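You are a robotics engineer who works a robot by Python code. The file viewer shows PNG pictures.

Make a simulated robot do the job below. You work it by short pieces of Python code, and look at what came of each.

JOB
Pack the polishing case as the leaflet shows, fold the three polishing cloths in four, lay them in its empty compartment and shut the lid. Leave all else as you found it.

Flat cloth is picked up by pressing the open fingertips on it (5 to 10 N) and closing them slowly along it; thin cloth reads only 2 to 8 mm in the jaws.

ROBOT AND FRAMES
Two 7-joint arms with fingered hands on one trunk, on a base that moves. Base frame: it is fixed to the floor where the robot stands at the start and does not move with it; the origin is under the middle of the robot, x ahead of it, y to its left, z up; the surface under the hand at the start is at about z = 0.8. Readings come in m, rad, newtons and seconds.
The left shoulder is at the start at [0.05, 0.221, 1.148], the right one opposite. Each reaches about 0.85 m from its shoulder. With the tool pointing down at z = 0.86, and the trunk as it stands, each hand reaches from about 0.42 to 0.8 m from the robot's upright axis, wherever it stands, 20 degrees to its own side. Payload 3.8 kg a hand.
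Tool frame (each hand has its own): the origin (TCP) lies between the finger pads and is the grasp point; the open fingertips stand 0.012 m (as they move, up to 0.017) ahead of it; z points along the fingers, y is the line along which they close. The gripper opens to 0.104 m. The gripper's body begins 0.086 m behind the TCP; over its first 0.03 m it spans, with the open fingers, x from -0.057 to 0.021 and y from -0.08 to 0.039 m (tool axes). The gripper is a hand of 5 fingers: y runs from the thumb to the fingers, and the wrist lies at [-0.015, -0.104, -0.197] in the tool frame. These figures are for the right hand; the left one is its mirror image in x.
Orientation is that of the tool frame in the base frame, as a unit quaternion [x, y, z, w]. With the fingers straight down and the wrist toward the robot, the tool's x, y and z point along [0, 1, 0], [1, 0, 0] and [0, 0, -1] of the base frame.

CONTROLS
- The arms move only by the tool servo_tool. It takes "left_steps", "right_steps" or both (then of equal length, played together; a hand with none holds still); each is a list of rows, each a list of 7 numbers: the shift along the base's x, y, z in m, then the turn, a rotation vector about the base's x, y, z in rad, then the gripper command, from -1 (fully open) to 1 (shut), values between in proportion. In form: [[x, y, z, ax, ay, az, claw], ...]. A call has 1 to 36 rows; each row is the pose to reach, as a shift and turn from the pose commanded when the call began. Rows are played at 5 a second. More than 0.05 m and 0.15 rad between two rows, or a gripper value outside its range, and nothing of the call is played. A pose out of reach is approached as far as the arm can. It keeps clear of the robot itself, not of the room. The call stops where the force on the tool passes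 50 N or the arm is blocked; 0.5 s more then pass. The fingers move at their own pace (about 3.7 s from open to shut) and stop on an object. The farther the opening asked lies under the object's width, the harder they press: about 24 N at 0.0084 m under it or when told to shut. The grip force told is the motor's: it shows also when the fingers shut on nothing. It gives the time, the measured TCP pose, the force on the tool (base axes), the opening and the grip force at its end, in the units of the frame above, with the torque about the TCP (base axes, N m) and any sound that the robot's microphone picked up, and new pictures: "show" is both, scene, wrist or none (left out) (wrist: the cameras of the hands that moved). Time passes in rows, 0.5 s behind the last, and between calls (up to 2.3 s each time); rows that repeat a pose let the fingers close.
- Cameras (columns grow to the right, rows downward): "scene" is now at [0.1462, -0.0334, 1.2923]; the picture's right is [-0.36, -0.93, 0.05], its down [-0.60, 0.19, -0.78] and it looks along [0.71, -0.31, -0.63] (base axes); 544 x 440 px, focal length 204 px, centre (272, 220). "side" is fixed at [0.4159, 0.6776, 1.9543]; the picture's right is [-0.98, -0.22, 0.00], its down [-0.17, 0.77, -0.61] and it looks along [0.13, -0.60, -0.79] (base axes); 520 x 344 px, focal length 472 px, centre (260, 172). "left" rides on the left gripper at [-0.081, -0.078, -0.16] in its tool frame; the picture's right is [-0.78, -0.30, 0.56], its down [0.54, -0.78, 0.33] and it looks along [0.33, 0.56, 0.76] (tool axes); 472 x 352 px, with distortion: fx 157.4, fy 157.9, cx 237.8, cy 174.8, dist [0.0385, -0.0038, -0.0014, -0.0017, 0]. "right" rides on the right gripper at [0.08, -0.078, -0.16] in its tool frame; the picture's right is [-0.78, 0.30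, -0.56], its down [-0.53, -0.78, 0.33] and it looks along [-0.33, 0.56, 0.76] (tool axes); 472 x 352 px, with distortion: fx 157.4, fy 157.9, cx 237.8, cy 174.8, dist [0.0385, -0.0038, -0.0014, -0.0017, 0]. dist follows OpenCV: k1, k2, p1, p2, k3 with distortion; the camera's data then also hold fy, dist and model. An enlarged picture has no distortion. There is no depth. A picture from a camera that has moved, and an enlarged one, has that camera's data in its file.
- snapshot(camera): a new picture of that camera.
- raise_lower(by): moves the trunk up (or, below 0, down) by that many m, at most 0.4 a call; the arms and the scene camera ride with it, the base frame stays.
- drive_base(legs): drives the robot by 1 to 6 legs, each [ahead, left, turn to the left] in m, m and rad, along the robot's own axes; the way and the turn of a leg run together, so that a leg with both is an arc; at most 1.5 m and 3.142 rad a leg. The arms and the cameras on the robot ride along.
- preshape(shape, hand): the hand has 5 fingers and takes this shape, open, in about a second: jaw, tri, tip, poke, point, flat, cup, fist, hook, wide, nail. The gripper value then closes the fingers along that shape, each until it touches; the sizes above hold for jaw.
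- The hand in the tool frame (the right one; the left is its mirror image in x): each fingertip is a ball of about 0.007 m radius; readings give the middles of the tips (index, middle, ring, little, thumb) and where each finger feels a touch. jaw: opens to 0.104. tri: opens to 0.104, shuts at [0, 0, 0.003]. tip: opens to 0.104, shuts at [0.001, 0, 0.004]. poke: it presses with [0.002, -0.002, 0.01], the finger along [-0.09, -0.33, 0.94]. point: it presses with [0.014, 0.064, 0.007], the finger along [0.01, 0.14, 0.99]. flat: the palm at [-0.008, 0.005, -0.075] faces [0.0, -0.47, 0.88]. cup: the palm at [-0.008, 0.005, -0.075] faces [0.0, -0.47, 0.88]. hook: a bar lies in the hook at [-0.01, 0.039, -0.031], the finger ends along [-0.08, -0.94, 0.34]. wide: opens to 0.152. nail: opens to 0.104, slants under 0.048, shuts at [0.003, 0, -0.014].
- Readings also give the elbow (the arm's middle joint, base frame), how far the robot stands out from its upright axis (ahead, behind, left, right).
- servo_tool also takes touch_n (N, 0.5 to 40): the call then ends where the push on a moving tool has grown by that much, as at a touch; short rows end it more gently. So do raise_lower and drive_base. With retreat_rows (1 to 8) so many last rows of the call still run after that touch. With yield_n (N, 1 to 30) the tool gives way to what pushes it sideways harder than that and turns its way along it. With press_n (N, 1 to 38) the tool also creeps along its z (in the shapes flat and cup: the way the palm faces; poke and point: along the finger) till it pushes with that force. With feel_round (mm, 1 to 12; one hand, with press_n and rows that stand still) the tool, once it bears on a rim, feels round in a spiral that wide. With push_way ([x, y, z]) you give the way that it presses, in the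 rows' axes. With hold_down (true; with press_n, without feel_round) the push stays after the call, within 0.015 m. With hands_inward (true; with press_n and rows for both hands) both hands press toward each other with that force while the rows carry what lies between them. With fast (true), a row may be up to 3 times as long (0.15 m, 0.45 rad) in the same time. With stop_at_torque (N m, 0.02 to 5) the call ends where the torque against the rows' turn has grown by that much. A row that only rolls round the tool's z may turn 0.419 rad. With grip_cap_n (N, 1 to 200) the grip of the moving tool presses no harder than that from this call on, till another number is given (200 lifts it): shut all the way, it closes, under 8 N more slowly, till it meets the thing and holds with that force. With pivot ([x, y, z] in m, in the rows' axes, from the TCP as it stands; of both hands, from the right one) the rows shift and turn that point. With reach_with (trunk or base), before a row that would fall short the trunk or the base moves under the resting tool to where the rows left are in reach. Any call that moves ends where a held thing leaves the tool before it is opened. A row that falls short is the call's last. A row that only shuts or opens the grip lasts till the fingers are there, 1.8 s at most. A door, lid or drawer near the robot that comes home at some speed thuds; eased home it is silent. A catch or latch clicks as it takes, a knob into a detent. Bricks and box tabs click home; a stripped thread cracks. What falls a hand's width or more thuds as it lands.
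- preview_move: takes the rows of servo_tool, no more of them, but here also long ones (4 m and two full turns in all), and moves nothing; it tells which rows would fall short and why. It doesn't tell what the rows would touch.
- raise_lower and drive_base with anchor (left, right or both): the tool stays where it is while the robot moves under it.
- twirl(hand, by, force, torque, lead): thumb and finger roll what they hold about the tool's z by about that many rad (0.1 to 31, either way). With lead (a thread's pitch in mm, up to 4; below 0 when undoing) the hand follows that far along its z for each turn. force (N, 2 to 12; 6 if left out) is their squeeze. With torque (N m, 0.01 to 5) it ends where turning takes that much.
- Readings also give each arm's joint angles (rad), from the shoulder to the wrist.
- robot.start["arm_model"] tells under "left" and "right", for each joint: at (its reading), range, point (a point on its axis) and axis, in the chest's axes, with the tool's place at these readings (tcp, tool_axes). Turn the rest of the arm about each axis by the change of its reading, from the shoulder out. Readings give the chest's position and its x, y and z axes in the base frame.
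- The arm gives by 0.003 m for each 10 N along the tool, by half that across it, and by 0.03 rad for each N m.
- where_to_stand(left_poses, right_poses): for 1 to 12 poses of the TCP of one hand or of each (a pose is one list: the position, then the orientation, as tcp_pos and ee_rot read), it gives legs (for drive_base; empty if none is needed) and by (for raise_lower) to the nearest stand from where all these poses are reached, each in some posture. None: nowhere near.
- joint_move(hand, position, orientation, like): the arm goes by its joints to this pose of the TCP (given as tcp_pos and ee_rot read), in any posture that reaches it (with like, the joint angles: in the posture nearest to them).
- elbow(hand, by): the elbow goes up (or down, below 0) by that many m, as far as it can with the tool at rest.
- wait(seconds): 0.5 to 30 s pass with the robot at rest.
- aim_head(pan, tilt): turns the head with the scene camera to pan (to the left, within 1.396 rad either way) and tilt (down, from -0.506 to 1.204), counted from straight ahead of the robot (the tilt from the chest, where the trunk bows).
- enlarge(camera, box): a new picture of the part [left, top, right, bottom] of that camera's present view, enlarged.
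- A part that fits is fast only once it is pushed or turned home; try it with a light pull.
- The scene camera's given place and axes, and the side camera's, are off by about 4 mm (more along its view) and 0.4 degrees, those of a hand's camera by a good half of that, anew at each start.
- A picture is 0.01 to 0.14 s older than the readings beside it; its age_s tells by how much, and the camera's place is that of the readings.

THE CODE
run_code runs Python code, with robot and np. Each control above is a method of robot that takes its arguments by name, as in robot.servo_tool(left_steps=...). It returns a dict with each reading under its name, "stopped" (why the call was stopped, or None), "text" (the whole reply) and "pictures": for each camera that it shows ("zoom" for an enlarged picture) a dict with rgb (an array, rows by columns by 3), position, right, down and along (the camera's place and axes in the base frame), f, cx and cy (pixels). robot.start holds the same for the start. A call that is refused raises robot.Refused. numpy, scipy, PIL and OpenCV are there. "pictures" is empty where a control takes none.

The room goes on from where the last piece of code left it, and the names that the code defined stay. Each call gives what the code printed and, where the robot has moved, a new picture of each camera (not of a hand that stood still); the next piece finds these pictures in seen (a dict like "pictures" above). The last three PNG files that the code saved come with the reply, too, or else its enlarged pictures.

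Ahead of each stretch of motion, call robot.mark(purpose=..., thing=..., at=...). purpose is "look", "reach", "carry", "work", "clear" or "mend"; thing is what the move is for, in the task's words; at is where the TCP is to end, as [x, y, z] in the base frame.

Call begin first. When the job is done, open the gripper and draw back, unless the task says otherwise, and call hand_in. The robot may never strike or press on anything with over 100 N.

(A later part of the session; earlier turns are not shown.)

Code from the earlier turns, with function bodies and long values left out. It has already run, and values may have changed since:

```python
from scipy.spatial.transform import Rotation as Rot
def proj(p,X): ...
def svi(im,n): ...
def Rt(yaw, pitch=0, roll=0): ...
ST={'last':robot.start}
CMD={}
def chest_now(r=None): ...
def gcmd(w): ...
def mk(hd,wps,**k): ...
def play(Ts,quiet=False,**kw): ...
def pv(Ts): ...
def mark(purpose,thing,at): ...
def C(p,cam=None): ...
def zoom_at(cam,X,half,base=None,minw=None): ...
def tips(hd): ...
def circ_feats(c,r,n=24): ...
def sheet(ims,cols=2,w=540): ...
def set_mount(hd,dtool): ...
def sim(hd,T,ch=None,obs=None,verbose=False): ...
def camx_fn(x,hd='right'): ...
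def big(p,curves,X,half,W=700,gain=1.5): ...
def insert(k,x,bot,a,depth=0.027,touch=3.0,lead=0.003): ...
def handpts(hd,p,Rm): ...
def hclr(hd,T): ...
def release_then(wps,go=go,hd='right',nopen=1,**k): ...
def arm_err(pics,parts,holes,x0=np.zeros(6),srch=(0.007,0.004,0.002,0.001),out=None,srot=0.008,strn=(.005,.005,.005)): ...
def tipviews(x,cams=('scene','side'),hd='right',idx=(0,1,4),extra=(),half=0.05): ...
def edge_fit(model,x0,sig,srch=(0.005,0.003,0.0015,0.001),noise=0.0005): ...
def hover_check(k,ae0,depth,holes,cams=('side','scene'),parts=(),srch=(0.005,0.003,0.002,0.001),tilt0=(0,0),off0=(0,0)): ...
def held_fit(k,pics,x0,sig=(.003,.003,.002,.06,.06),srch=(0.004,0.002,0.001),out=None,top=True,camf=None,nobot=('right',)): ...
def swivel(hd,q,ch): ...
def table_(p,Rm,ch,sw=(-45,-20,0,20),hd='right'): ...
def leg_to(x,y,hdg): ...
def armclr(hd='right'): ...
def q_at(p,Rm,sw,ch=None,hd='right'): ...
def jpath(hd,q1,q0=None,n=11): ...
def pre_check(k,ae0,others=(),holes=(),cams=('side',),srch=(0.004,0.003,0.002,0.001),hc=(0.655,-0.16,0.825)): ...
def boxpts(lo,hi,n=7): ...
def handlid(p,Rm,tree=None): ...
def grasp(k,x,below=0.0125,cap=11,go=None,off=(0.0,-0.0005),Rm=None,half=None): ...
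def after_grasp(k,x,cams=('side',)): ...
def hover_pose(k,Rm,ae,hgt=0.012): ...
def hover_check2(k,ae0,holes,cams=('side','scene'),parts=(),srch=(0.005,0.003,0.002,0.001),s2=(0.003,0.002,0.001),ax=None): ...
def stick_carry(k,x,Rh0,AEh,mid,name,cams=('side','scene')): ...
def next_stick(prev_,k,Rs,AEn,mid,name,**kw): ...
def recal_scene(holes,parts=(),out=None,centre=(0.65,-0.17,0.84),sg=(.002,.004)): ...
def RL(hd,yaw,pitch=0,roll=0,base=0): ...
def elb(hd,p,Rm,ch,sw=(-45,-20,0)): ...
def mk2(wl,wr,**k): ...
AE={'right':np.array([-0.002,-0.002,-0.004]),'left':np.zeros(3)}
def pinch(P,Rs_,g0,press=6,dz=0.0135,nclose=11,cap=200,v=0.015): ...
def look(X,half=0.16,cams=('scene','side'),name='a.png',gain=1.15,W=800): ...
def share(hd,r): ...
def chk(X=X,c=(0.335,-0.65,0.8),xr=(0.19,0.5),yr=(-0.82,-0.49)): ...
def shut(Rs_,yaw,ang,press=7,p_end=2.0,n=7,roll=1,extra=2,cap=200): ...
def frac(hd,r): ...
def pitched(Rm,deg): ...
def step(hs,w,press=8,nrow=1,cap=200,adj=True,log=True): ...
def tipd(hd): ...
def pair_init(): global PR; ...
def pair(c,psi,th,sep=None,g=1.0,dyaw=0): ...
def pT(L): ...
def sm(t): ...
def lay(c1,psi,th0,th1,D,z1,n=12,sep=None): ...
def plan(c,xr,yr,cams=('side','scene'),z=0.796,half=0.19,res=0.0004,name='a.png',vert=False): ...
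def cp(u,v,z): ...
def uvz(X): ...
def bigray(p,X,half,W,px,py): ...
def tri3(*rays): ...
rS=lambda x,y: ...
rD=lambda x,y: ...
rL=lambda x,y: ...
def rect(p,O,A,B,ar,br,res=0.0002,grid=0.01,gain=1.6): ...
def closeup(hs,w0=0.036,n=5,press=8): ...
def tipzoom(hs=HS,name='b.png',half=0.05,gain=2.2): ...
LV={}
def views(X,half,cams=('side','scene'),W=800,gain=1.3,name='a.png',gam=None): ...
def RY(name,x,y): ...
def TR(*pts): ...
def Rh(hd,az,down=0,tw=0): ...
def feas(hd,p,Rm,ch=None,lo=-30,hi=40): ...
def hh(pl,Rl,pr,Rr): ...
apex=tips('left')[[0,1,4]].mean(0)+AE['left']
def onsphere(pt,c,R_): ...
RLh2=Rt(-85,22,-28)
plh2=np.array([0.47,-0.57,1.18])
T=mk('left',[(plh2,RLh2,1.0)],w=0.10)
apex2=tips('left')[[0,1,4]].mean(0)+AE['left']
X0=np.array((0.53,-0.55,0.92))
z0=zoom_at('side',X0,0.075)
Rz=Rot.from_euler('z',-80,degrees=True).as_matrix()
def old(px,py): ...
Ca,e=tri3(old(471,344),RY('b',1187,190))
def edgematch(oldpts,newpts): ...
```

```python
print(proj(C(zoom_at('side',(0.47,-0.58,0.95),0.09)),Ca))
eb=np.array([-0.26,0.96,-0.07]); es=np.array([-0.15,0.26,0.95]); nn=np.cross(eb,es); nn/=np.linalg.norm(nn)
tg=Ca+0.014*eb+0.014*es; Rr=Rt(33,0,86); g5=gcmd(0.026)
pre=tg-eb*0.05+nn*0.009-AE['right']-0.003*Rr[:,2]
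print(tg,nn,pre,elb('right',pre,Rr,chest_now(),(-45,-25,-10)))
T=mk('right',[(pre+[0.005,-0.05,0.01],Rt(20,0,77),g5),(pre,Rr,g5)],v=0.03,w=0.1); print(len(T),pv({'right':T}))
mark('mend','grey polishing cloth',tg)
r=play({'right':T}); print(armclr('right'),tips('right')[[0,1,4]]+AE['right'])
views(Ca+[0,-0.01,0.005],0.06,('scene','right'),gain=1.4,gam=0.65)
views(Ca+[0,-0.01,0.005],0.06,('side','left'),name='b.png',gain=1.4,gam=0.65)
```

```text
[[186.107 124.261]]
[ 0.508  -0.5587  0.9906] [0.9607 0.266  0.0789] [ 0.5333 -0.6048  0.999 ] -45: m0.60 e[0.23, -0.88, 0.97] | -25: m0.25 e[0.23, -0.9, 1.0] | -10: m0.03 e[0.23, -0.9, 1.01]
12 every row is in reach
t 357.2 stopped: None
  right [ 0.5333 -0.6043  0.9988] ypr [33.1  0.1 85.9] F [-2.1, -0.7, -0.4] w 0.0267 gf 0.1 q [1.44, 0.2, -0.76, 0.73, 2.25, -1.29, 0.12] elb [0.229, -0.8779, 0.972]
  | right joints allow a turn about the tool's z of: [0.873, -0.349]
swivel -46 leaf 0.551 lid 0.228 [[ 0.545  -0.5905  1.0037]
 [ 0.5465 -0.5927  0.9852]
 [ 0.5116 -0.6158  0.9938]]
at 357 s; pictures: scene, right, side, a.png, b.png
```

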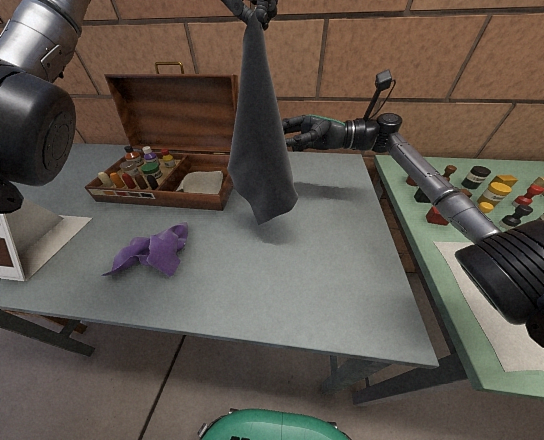

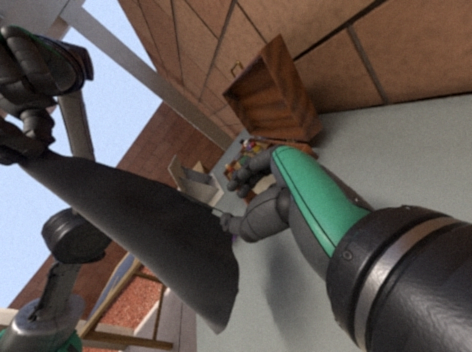

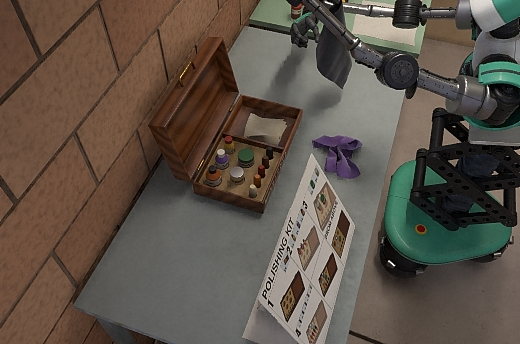

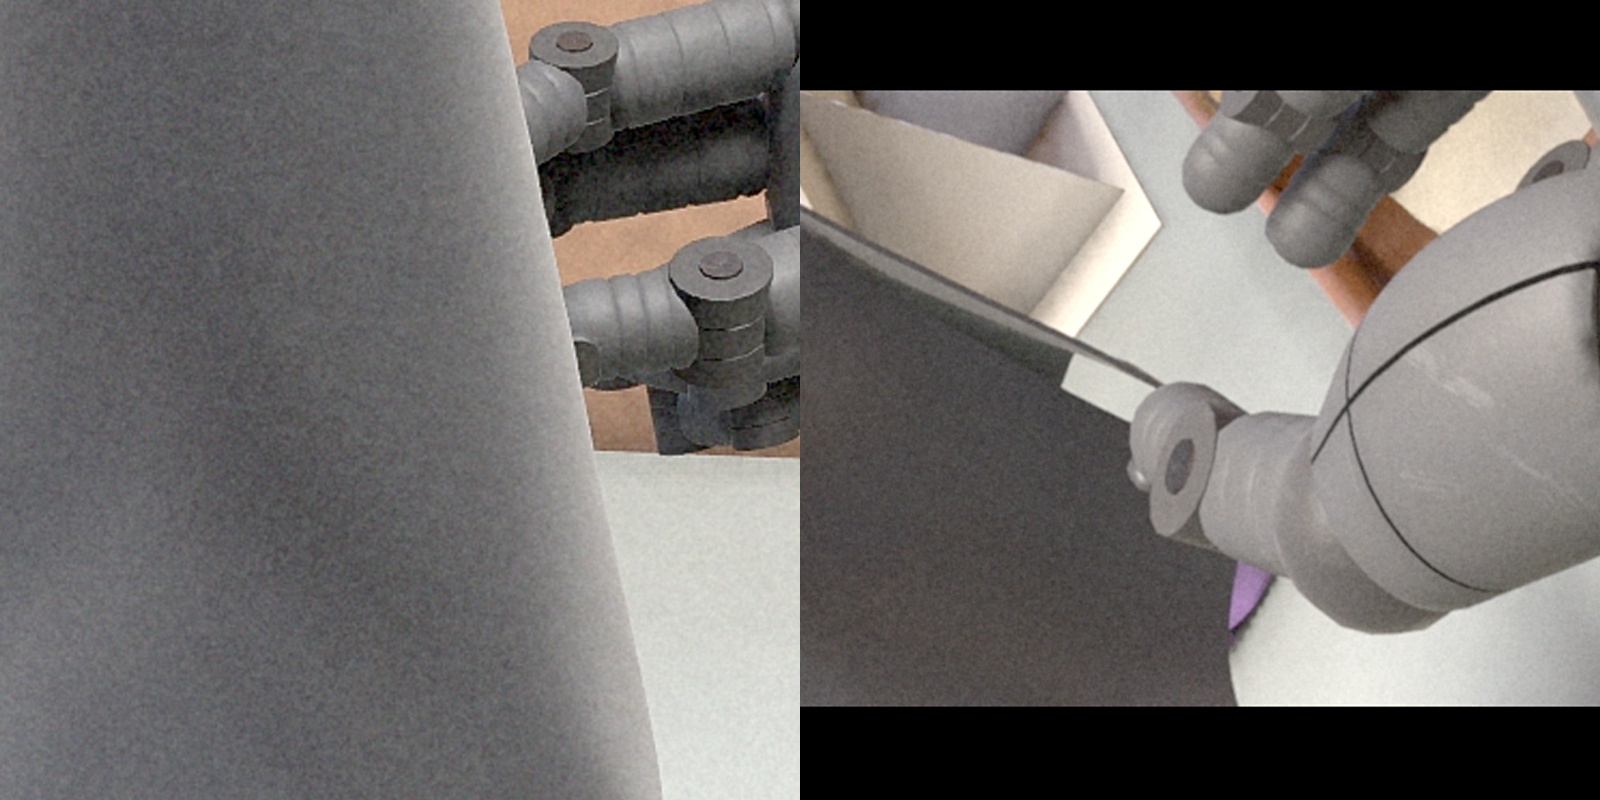

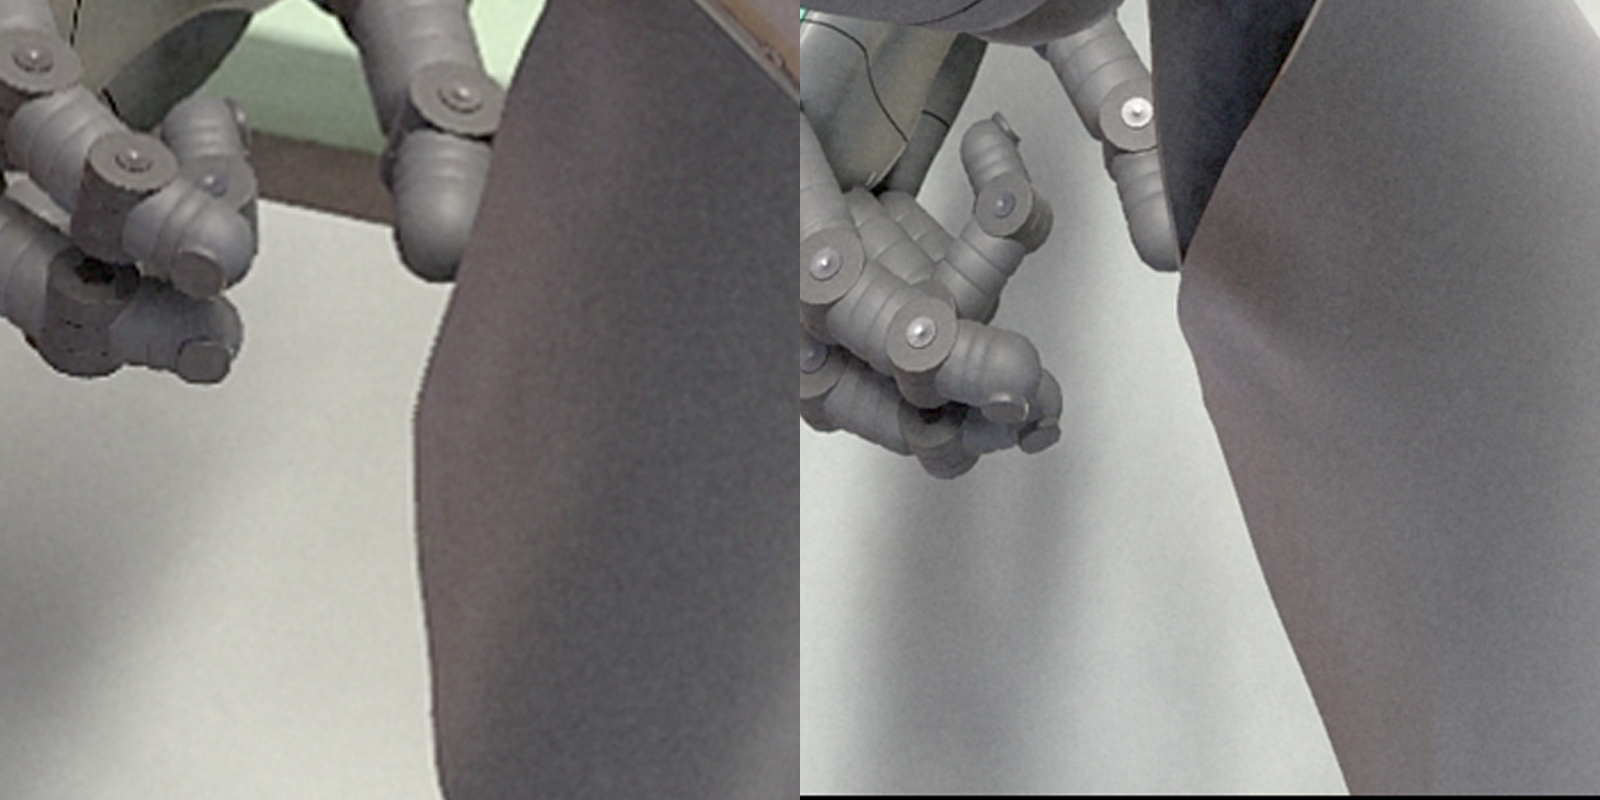

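```python
z,X,half,W=LV['a',1]; z={**z,'rgb':255*(z['rgb']/255.)**0.65}
o1=np.array([0.4906,-0.7506,1.0197])+Rt(-8.5,0,58.1)@np.array([0.08,-0.078,-0.16]); d1=(Ca-o1)/np.linalg.norm(Ca-o1)
cur=[(np.array([Ca+es*t for t in np.arange(0,0.07,0.002)]),(255,0,0)),(np.array([Ca+eb*t for t in np.arange(0,0.04,0.002)]),(0,0,255)),(np.array([Ca+d1*t for t in np.arange(-0.02,0.041,0.005)]),(0,255,0))]
zl_,X2,h2,_=LV['b',1]; zl_={**zl_,'rgb':255*(zl_['rgb']/255.)**0.65}
svi(np.hstack([big(z,cur,X,half,800,1.4),big(zl_,cur,X2,h2,800,1.4)]),'c.png')
```

```text
at 357 s; pictures: c.png
```

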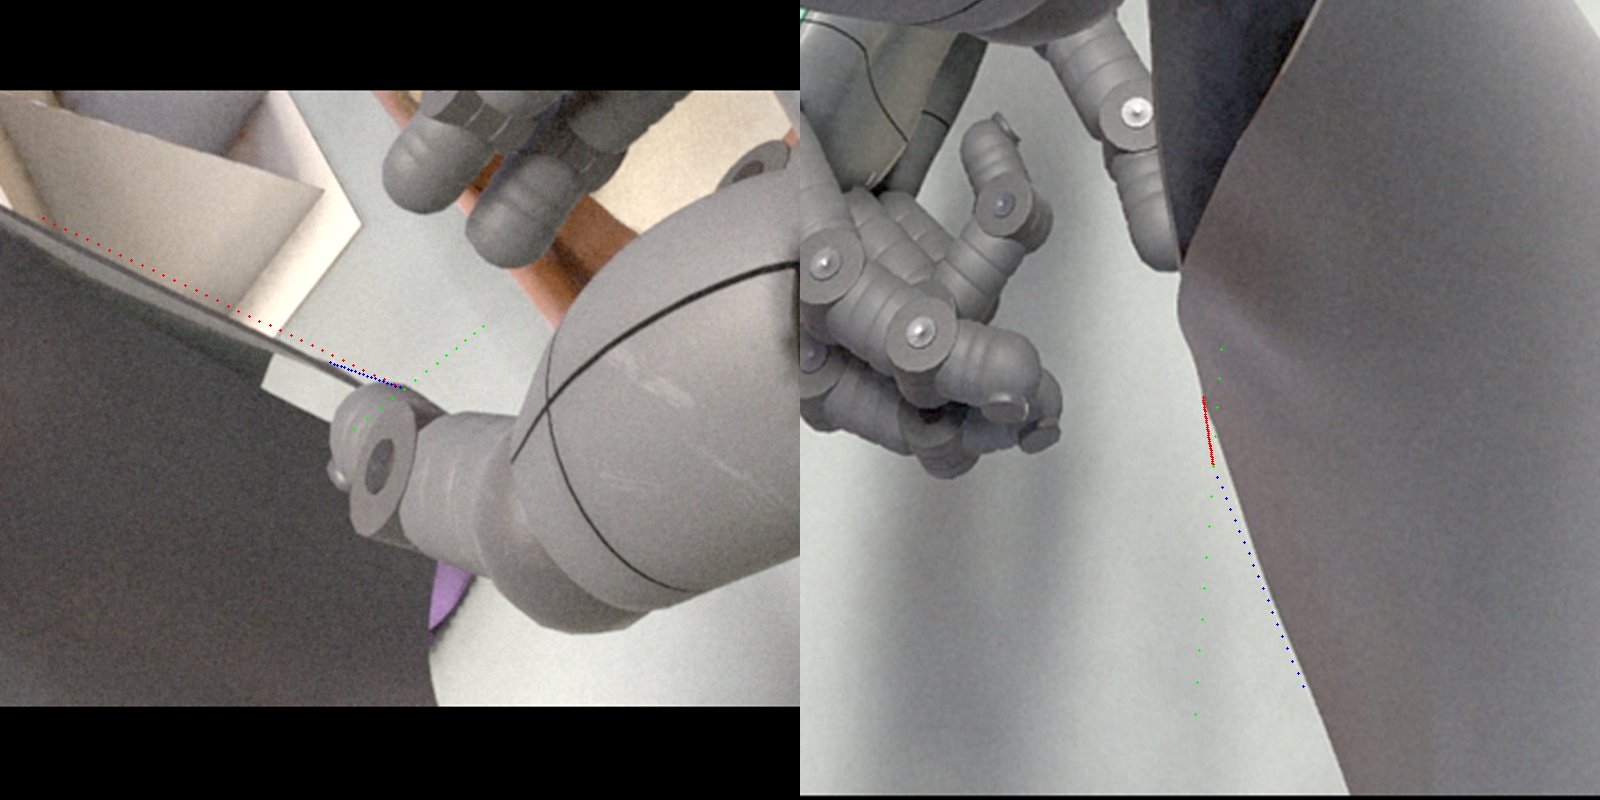

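```python
Ca2=Ca-0.005*d1; tg=Ca2+0.014*eb+0.013*es; fin=tg-AE['right']-0.003*Rr[:,2]; p0=CMD['right'][0]; mid=fin+nn*0.009
T=[(p0+(mid-p0)*t,Rr,g5) for t in(0.15,0.35,0.55,0.75,0.9,1)]
r=play({'right':T}); print(tips('right')[[0,1,4]]+AE['right'],tg)
views(Ca+[0,-0.01,0.005],0.06,('side','right'),gain=1.4,gam=0.65)
views(Ca+[0,-0.01,0.005],0.06,('left',),name='b.png',gain=1.4,gam=0.65)
```

```text
t 358.9 stopped: None
  right [ 0.5196 -0.5604  0.9967] ypr [33.   0.2 85.9] F [-2.2, -0.4, -0.4] w 0.0267 gf 0.2 q [1.38, 0.19, -0.78, 0.87, 2.21, -1.18, 0.19] elb [0.225, -0.8731, 0.9561]
  | right joints allow a turn about the tool's z of: [1.047, -0.524]
[[ 0.5313 -0.5466  1.0016]
 [ 0.5328 -0.5488  0.9831]
 [ 0.4979 -0.5718  0.9917]] [ 0.5065 -0.5627  0.9925]
at 359 s; pictures: scene, right, side, a.png, b.png
```

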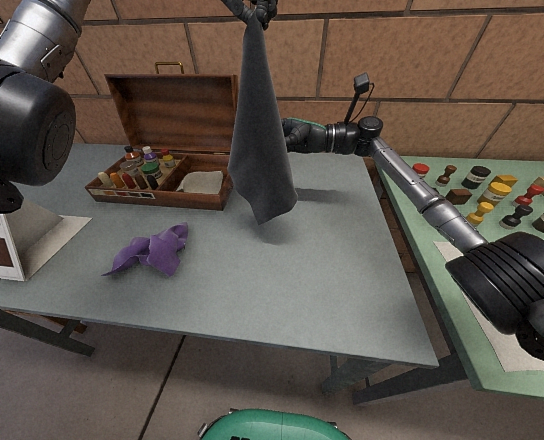

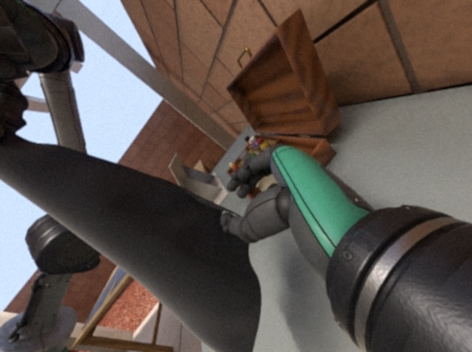

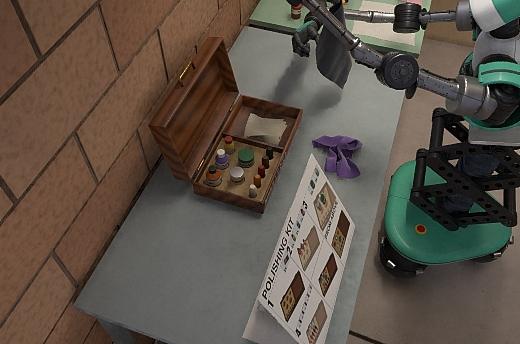

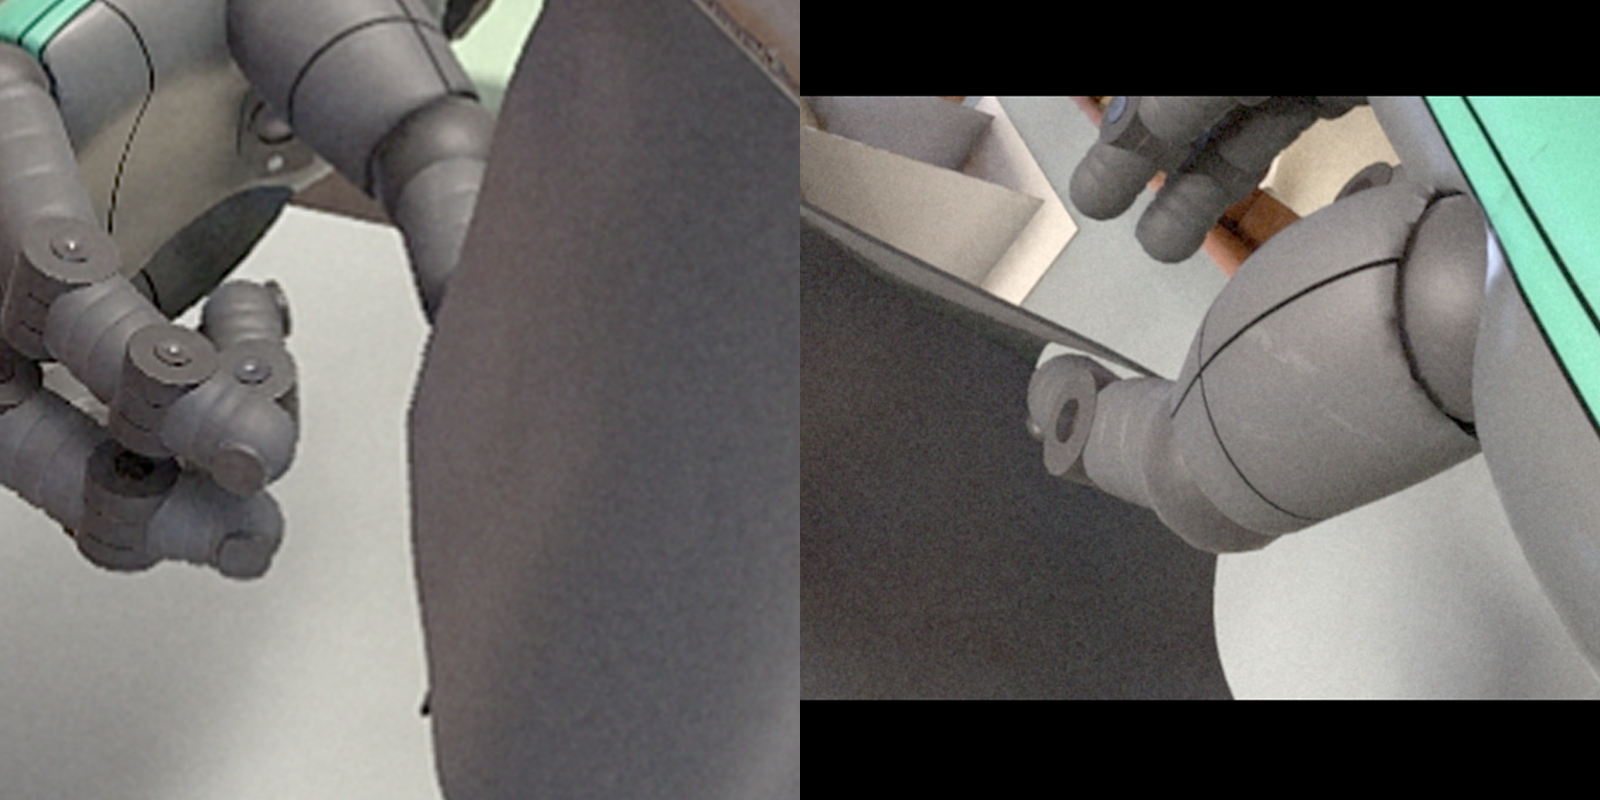

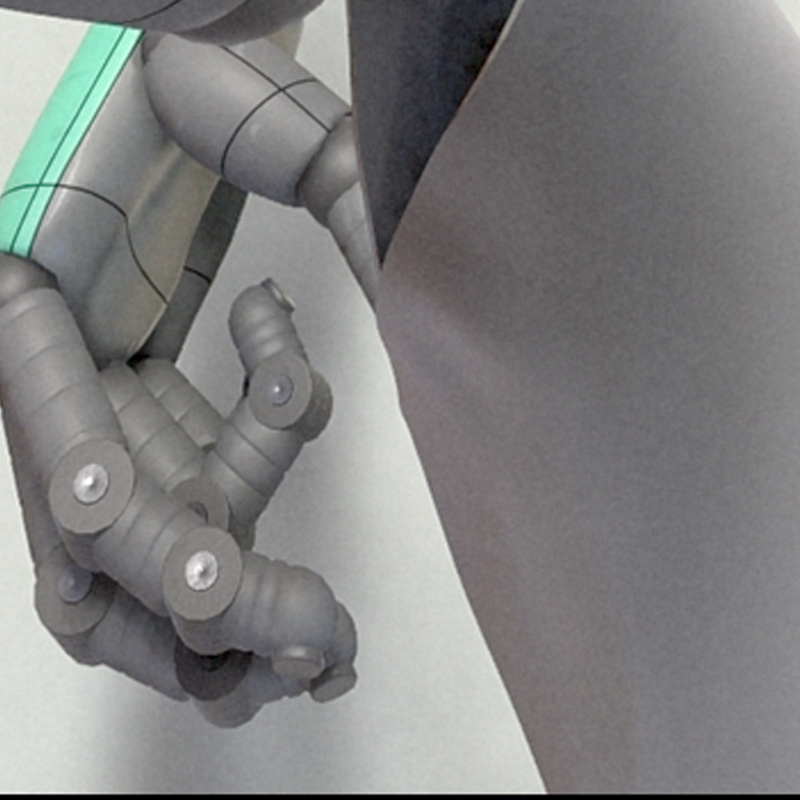

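```python
p0=CMD['right'][0]; fin2=fin+nn*0.003+eb*0.002
T=[(p0+(fin2-p0)*t,Rr,g) for t,g in((0.4,gcmd(0.017)),(0.8,gcmd(0.008)),(1,1),(1,1),(1,1))]
r=play({'right':T},grip_cap_n=10); print(tipd('right'),np.array(r['right_fingertips'])[[0,1,4]])
views(Ca+[0,0.01,0.01],0.05,('side','right'),gain=1.4,gam=0.65)
views(Ca+[0,0.01,0.01],0.05,('left',),name='b.png',gain=1.4,gam=0.65)
```

```text
t 360.6 stopped: None
  right [ 0.5132 -0.5603  0.9964] ypr [33.   0.2 85.9] F [-2.3, -0.6, -0.1] w 0.0 gf 5.7 q [1.38, 0.22, -0.81, 0.93, 2.24, -1.15, 0.2] elb [0.2219, -0.8819, 0.953]
  | right joints allow a turn about the tool's z of: [1.047, -0.698]
[0.013  0.0146] [[ 0.009   0.0003  0.0037]
 [-0.0077  0.0024  0.0055]
 [ 0.0005 -0.0095  0.0036]]
at 363 s; pictures: scene, right, side, a.png, b.png
```

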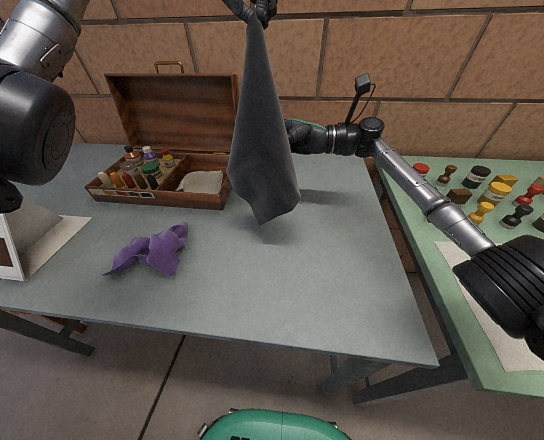

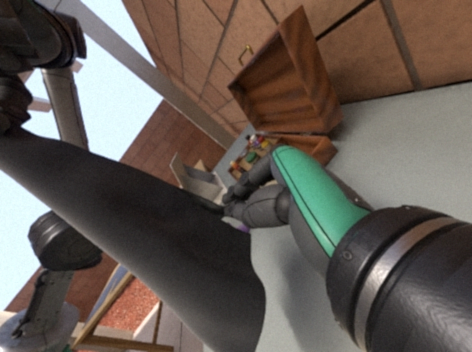

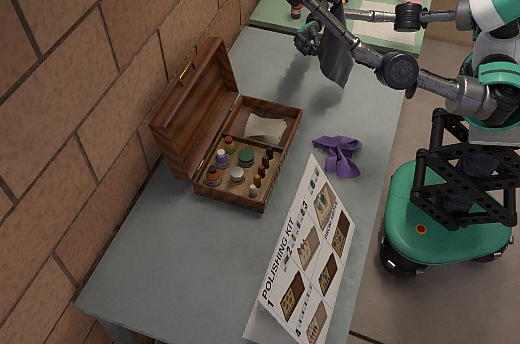

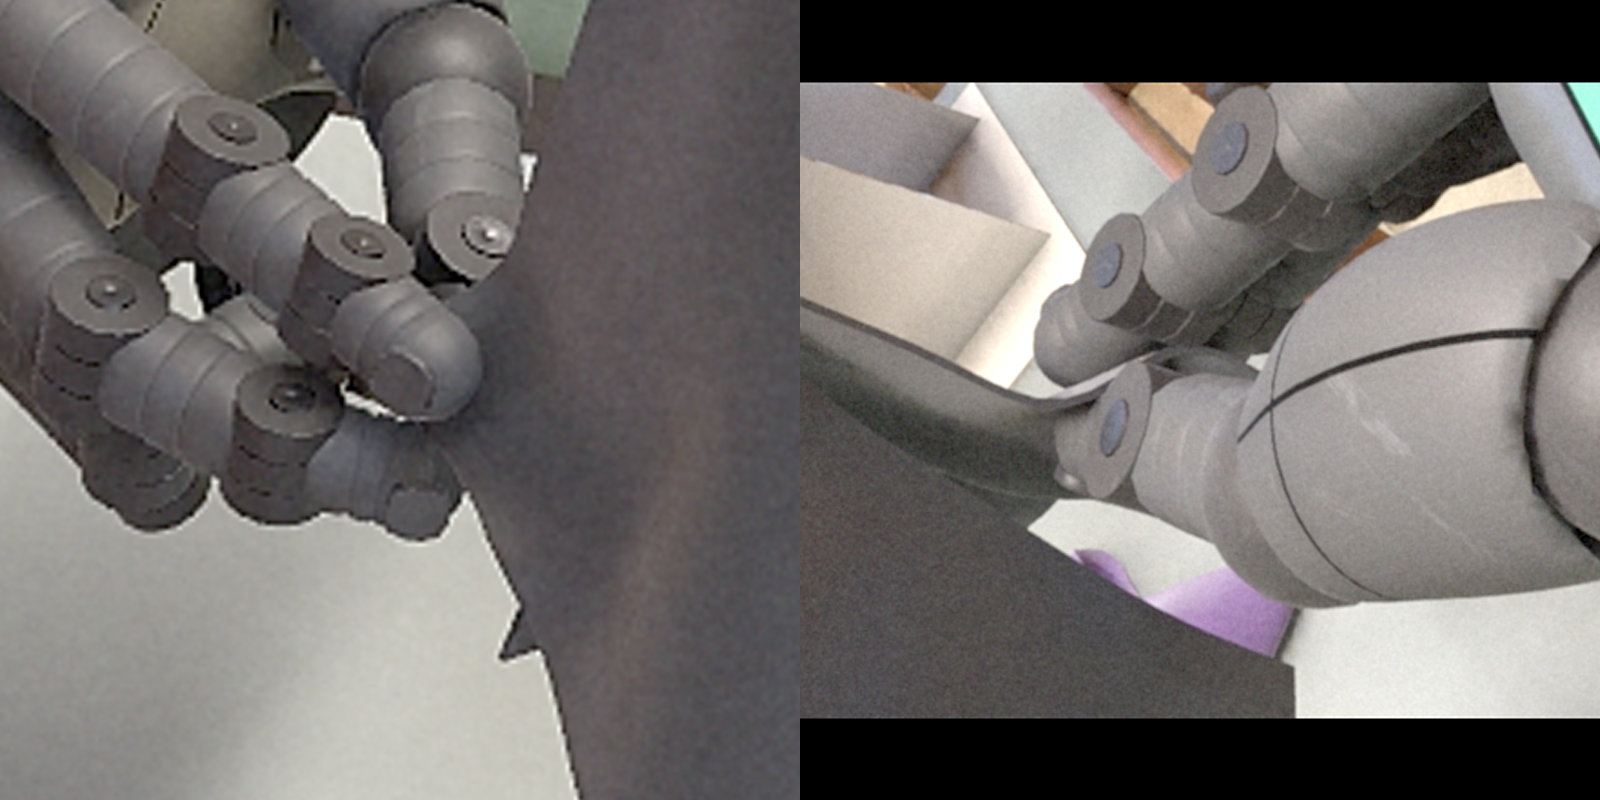

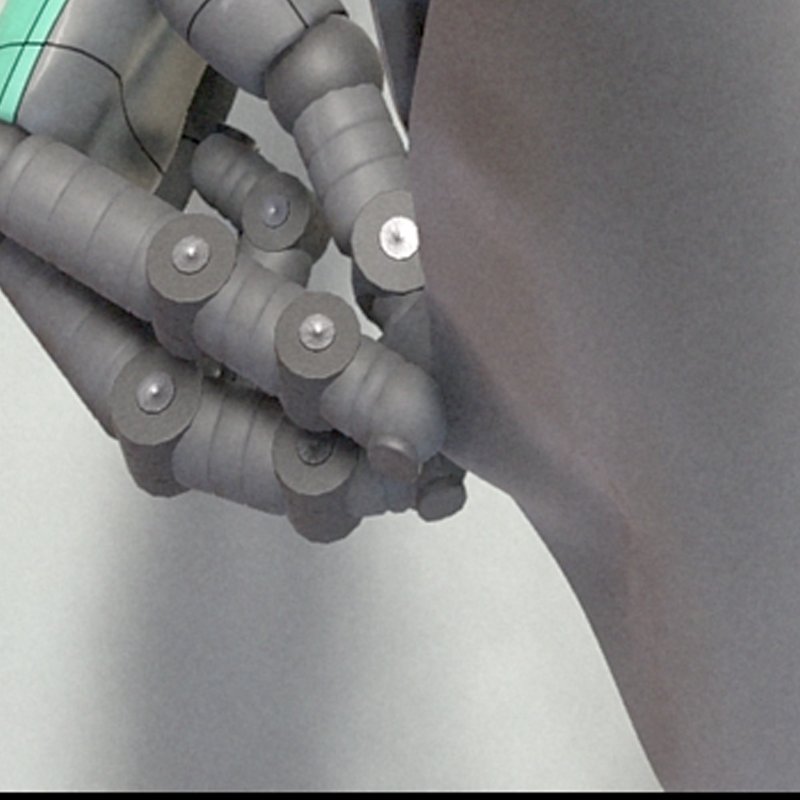

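```python
print(ST['last']['right_grip_force'])
def Rw(yaw,lean_y=0,lean_x=0):
    # upright hand at this yaw, then leaned: body toward +y by lean_y, toward +x by lean_x (deg)
    return Rot.from_euler('y',lean_x,degrees=True).as_matrix()@Rot.from_euler('x',-lean_y,degrees=True).as_matrix()@Rt(yaw)
for yl in(-190,-215,-235):
    print('yaw',yl)
    for P_,ly in(((0.35,-0.55,1.06),0),((0.35,-0.68,0.92),-10),((0.35,-0.62,0.90),10),((0.35,-0.545,0.82),25)):
        Rl=Rw(yl,ly,-15); Rr_=Rw(88,ly,10); pr=np.array(P_)+[0.218,-0.01,0]
        print('  ',P_,'clr %.3f'%hh(np.array(P_),Rl,pr,Rr_),feas('left',P_,Rl,lo=-60,hi=40))
for P_,ly in(((0.568,-0.56,1.06),0),((0.568,-0.69,0.92),-10),((0.568,-0.555,0.82),25)):
    print('R',P_,feas('right',P_,Rw(88,ly,10),lo=-50,hi=40))
```

```text
5.7
yaw -190
   (0.35, -0.55, 1.06) clr 0.054 m0.17 at sw 39 (17..60) q[2.7, 0.3, -2.1, 1.5, 2.6, -1.8, -2.3]
   (0.35, -0.68, 0.92) clr 0.050 m0.27 at sw 39 (4..65) q[2.3, -0.1, -2.0, 1.2, 2.5, -1.7, -2.1]
   (0.35, -0.62, 0.9) clr 0.056 m0.52 at sw 25 (-23..58) q[2.3, 0.4, -1.9, 1.6, 2.3, -1.5, -2.2]
   (0.35, -0.545, 0.82) clr 0.056 m0.59 at sw 4 (-41..50) q[1.9, 0.8, -1.7, 1.9, 2.0, -1.4, -2.4]
yaw -215
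   (0.35, -0.55, 1.06) clr 0.064 sw 41..72 only
   (0.35, -0.68, 0.92) clr 0.057 m0.07 at sw 39 (32..66) q[2.3, -0.2, -2.0, 1.1, 2.3, -1.9, -2.4]
   (0.35, -0.62, 0.9) clr 0.069 m0.46 at sw 35 (-4..71) q[2.4, 0.2, -2.0, 1.6, 2.3, -1.5, -2.5]
   (0.35, -0.545, 0.82) clr 0.071 m0.40 at sw 0 (-30..53) q[1.8, 0.7, -1.6, 1.9, 1.8, -1.6, -2.6]
yaw -235
   (0.35, -0.55, 1.06) clr 0.064 sw 49..55 only
   (0.35, -0.68, 0.92) clr 0.062 sw 43..56 only
   (0.35, -0.62, 0.9) clr 0.065 m0.31 at sw 28 (5..63) q[2.3, 0.2, -1.9, 1.7, 2.1, -1.7, -2.7]
   (0.35, -0.545, 0.82) clr 0.062 m0.23 at sw -4 (-22..48) q[1.7, 0.7, -1.5, 2.0, 1.6, -1.7, -2.8]
R (0.568, -0.56, 1.06) none
R (0.568, -0.69, 0.92) none
R (0.568, -0.555, 0.82) none
at 363 s; pictures: none, as the robot has not moved
```

```python
import inspect, time
X=np.array([0.49,-0.565,1.04])
views(X,0.19,('side','scene'),W=800,gain=1.5,name='a.png')
views(X,0.19,('left','right'),W=800,gain=1.5,name='b.png')
r=robot.snapshot(camera='scene')
from PIL import Image
Image.fromarray(r['pictures']['scene']['rgb']).resize((1088,880)).save('c.png')
```

```text
at 363 s; pictures: a.png, b.png, c.png
```

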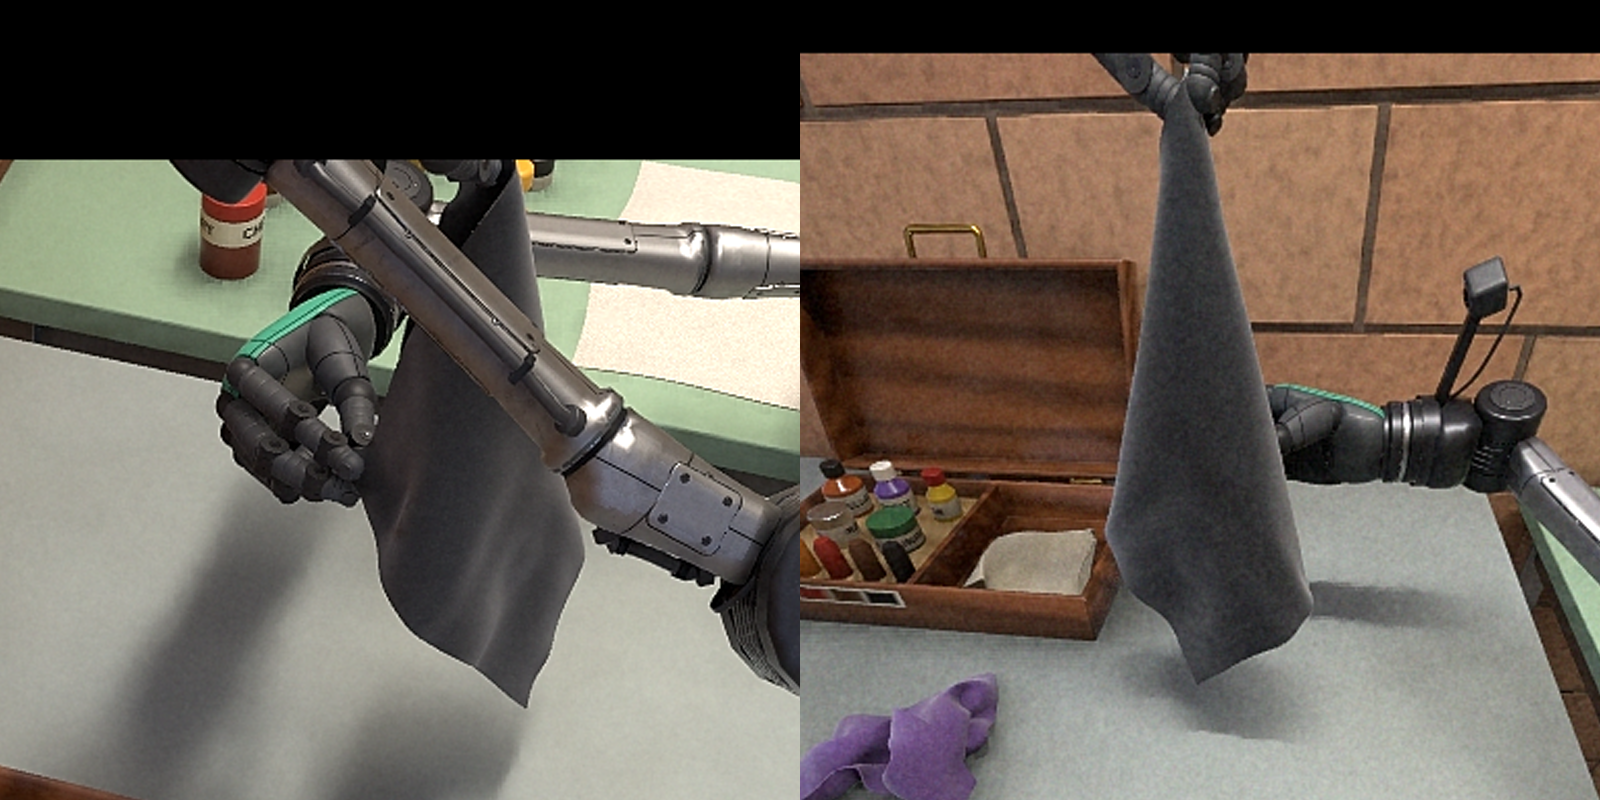

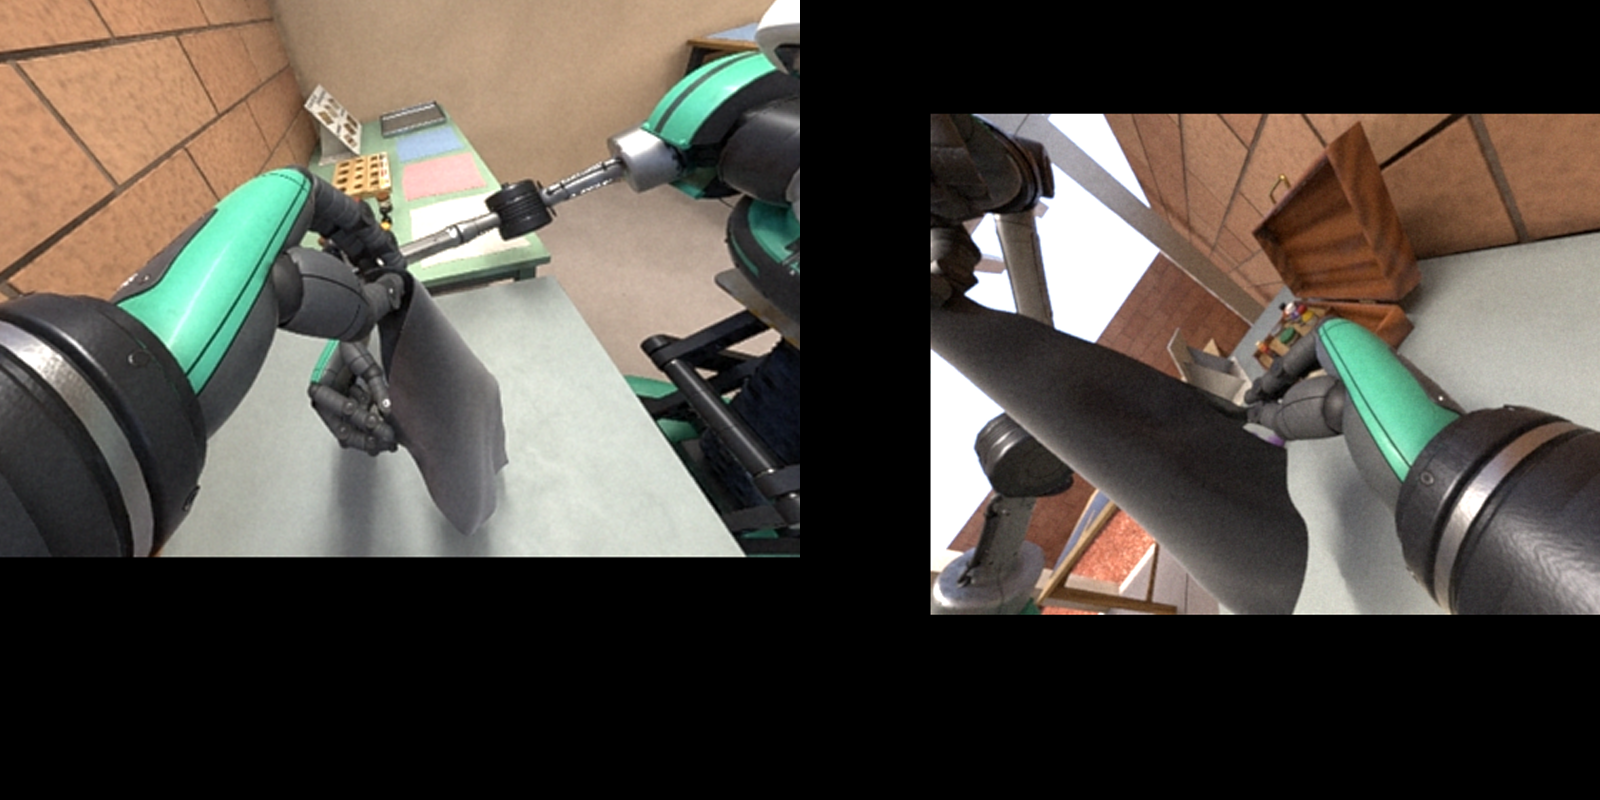

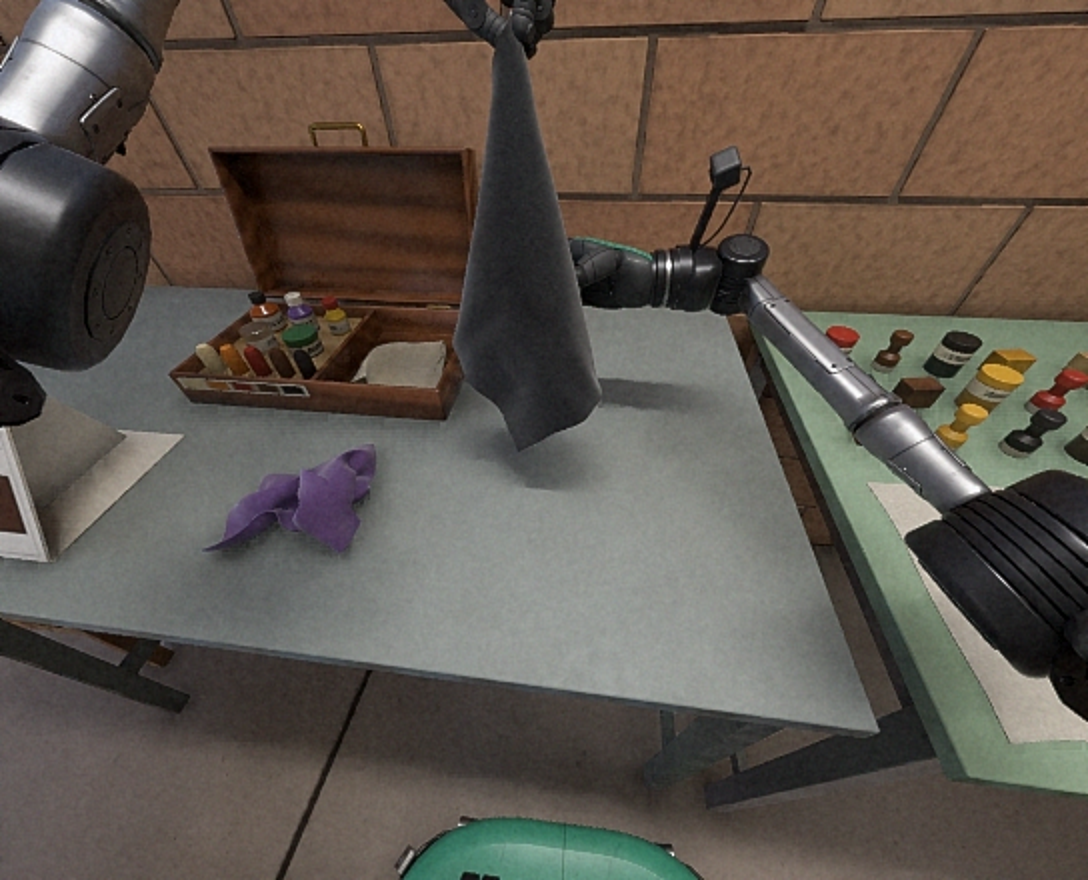

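```python
am=robot.start['arm_model']
for hd in ['left','right']:
    js=am[hd]['joints'] if 'joints' in am[hd] else am[hd]
    try:
        print(hd,[j['range'] for j in js])
    except Exception as e:
        print(hd, js)
ch=chest_now()
print(ch)
print(feas('left',np.array([0.36,-0.60,1.07]),Rt(-130,0,0),ch,-60,90))
print(feas('right',np.array([0.555,-0.62,1.07]),Rt(50,0,20),ch,-60,90))
print(elb('right',np.array([0.555,-0.62,1.07]),Rt(50,0,20),ch))
import dis
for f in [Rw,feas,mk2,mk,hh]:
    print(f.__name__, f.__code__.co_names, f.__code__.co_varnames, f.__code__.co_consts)
print(np.round(Rw(0,20,0),2)); print(np.round(Rw(0,0,20),2)); print(np.round(Rt(0,20,0),2)); print(np.round(Rt(0,0,20),2))
```

```text
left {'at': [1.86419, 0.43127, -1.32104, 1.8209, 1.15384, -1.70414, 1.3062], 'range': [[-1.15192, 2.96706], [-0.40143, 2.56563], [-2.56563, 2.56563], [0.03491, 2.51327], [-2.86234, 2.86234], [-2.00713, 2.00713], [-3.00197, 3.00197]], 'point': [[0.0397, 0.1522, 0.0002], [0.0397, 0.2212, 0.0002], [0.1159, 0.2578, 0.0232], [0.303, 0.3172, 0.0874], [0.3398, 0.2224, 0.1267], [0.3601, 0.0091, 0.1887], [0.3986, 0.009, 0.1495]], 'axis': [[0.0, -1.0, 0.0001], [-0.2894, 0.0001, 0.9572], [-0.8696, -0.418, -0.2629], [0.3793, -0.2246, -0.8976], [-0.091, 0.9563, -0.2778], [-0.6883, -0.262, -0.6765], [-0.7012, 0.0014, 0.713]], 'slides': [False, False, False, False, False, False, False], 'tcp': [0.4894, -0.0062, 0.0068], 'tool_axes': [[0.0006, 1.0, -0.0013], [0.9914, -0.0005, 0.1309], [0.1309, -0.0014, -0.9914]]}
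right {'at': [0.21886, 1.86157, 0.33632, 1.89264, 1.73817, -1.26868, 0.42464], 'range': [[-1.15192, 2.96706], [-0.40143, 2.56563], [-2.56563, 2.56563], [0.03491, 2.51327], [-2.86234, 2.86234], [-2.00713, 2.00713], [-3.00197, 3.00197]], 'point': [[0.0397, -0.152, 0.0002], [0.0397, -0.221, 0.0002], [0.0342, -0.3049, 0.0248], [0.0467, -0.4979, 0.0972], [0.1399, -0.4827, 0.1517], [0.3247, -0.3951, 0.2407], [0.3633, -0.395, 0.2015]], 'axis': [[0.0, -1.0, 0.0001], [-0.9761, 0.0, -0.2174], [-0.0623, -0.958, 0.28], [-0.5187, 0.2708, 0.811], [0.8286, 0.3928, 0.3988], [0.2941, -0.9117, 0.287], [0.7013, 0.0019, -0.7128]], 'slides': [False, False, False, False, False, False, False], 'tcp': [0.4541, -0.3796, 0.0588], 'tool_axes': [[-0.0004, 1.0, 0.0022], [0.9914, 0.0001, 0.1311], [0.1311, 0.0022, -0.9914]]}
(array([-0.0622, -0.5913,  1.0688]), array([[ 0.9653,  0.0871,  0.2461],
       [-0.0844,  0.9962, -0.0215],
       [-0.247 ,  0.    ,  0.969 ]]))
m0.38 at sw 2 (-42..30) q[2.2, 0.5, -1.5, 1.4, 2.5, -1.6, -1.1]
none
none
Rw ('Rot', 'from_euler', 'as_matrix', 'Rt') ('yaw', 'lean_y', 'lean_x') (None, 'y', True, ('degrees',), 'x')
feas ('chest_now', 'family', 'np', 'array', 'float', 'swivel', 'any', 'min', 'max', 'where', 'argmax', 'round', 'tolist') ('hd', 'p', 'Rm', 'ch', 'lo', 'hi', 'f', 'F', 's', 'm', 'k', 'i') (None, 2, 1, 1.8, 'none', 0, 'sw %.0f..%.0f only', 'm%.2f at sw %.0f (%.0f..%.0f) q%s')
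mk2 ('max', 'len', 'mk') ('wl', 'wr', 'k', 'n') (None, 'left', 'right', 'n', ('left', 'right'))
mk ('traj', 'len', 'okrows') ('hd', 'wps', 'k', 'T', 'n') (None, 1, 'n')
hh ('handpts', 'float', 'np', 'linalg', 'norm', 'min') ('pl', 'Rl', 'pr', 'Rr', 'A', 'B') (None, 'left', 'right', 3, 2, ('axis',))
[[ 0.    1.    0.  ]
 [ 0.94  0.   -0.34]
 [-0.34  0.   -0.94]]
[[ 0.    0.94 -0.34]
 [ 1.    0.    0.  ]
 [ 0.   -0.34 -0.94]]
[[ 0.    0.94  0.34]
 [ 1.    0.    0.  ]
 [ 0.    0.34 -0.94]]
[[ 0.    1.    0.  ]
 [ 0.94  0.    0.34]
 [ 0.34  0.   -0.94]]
at 363 s; pictures: none, as the robot has not moved
```

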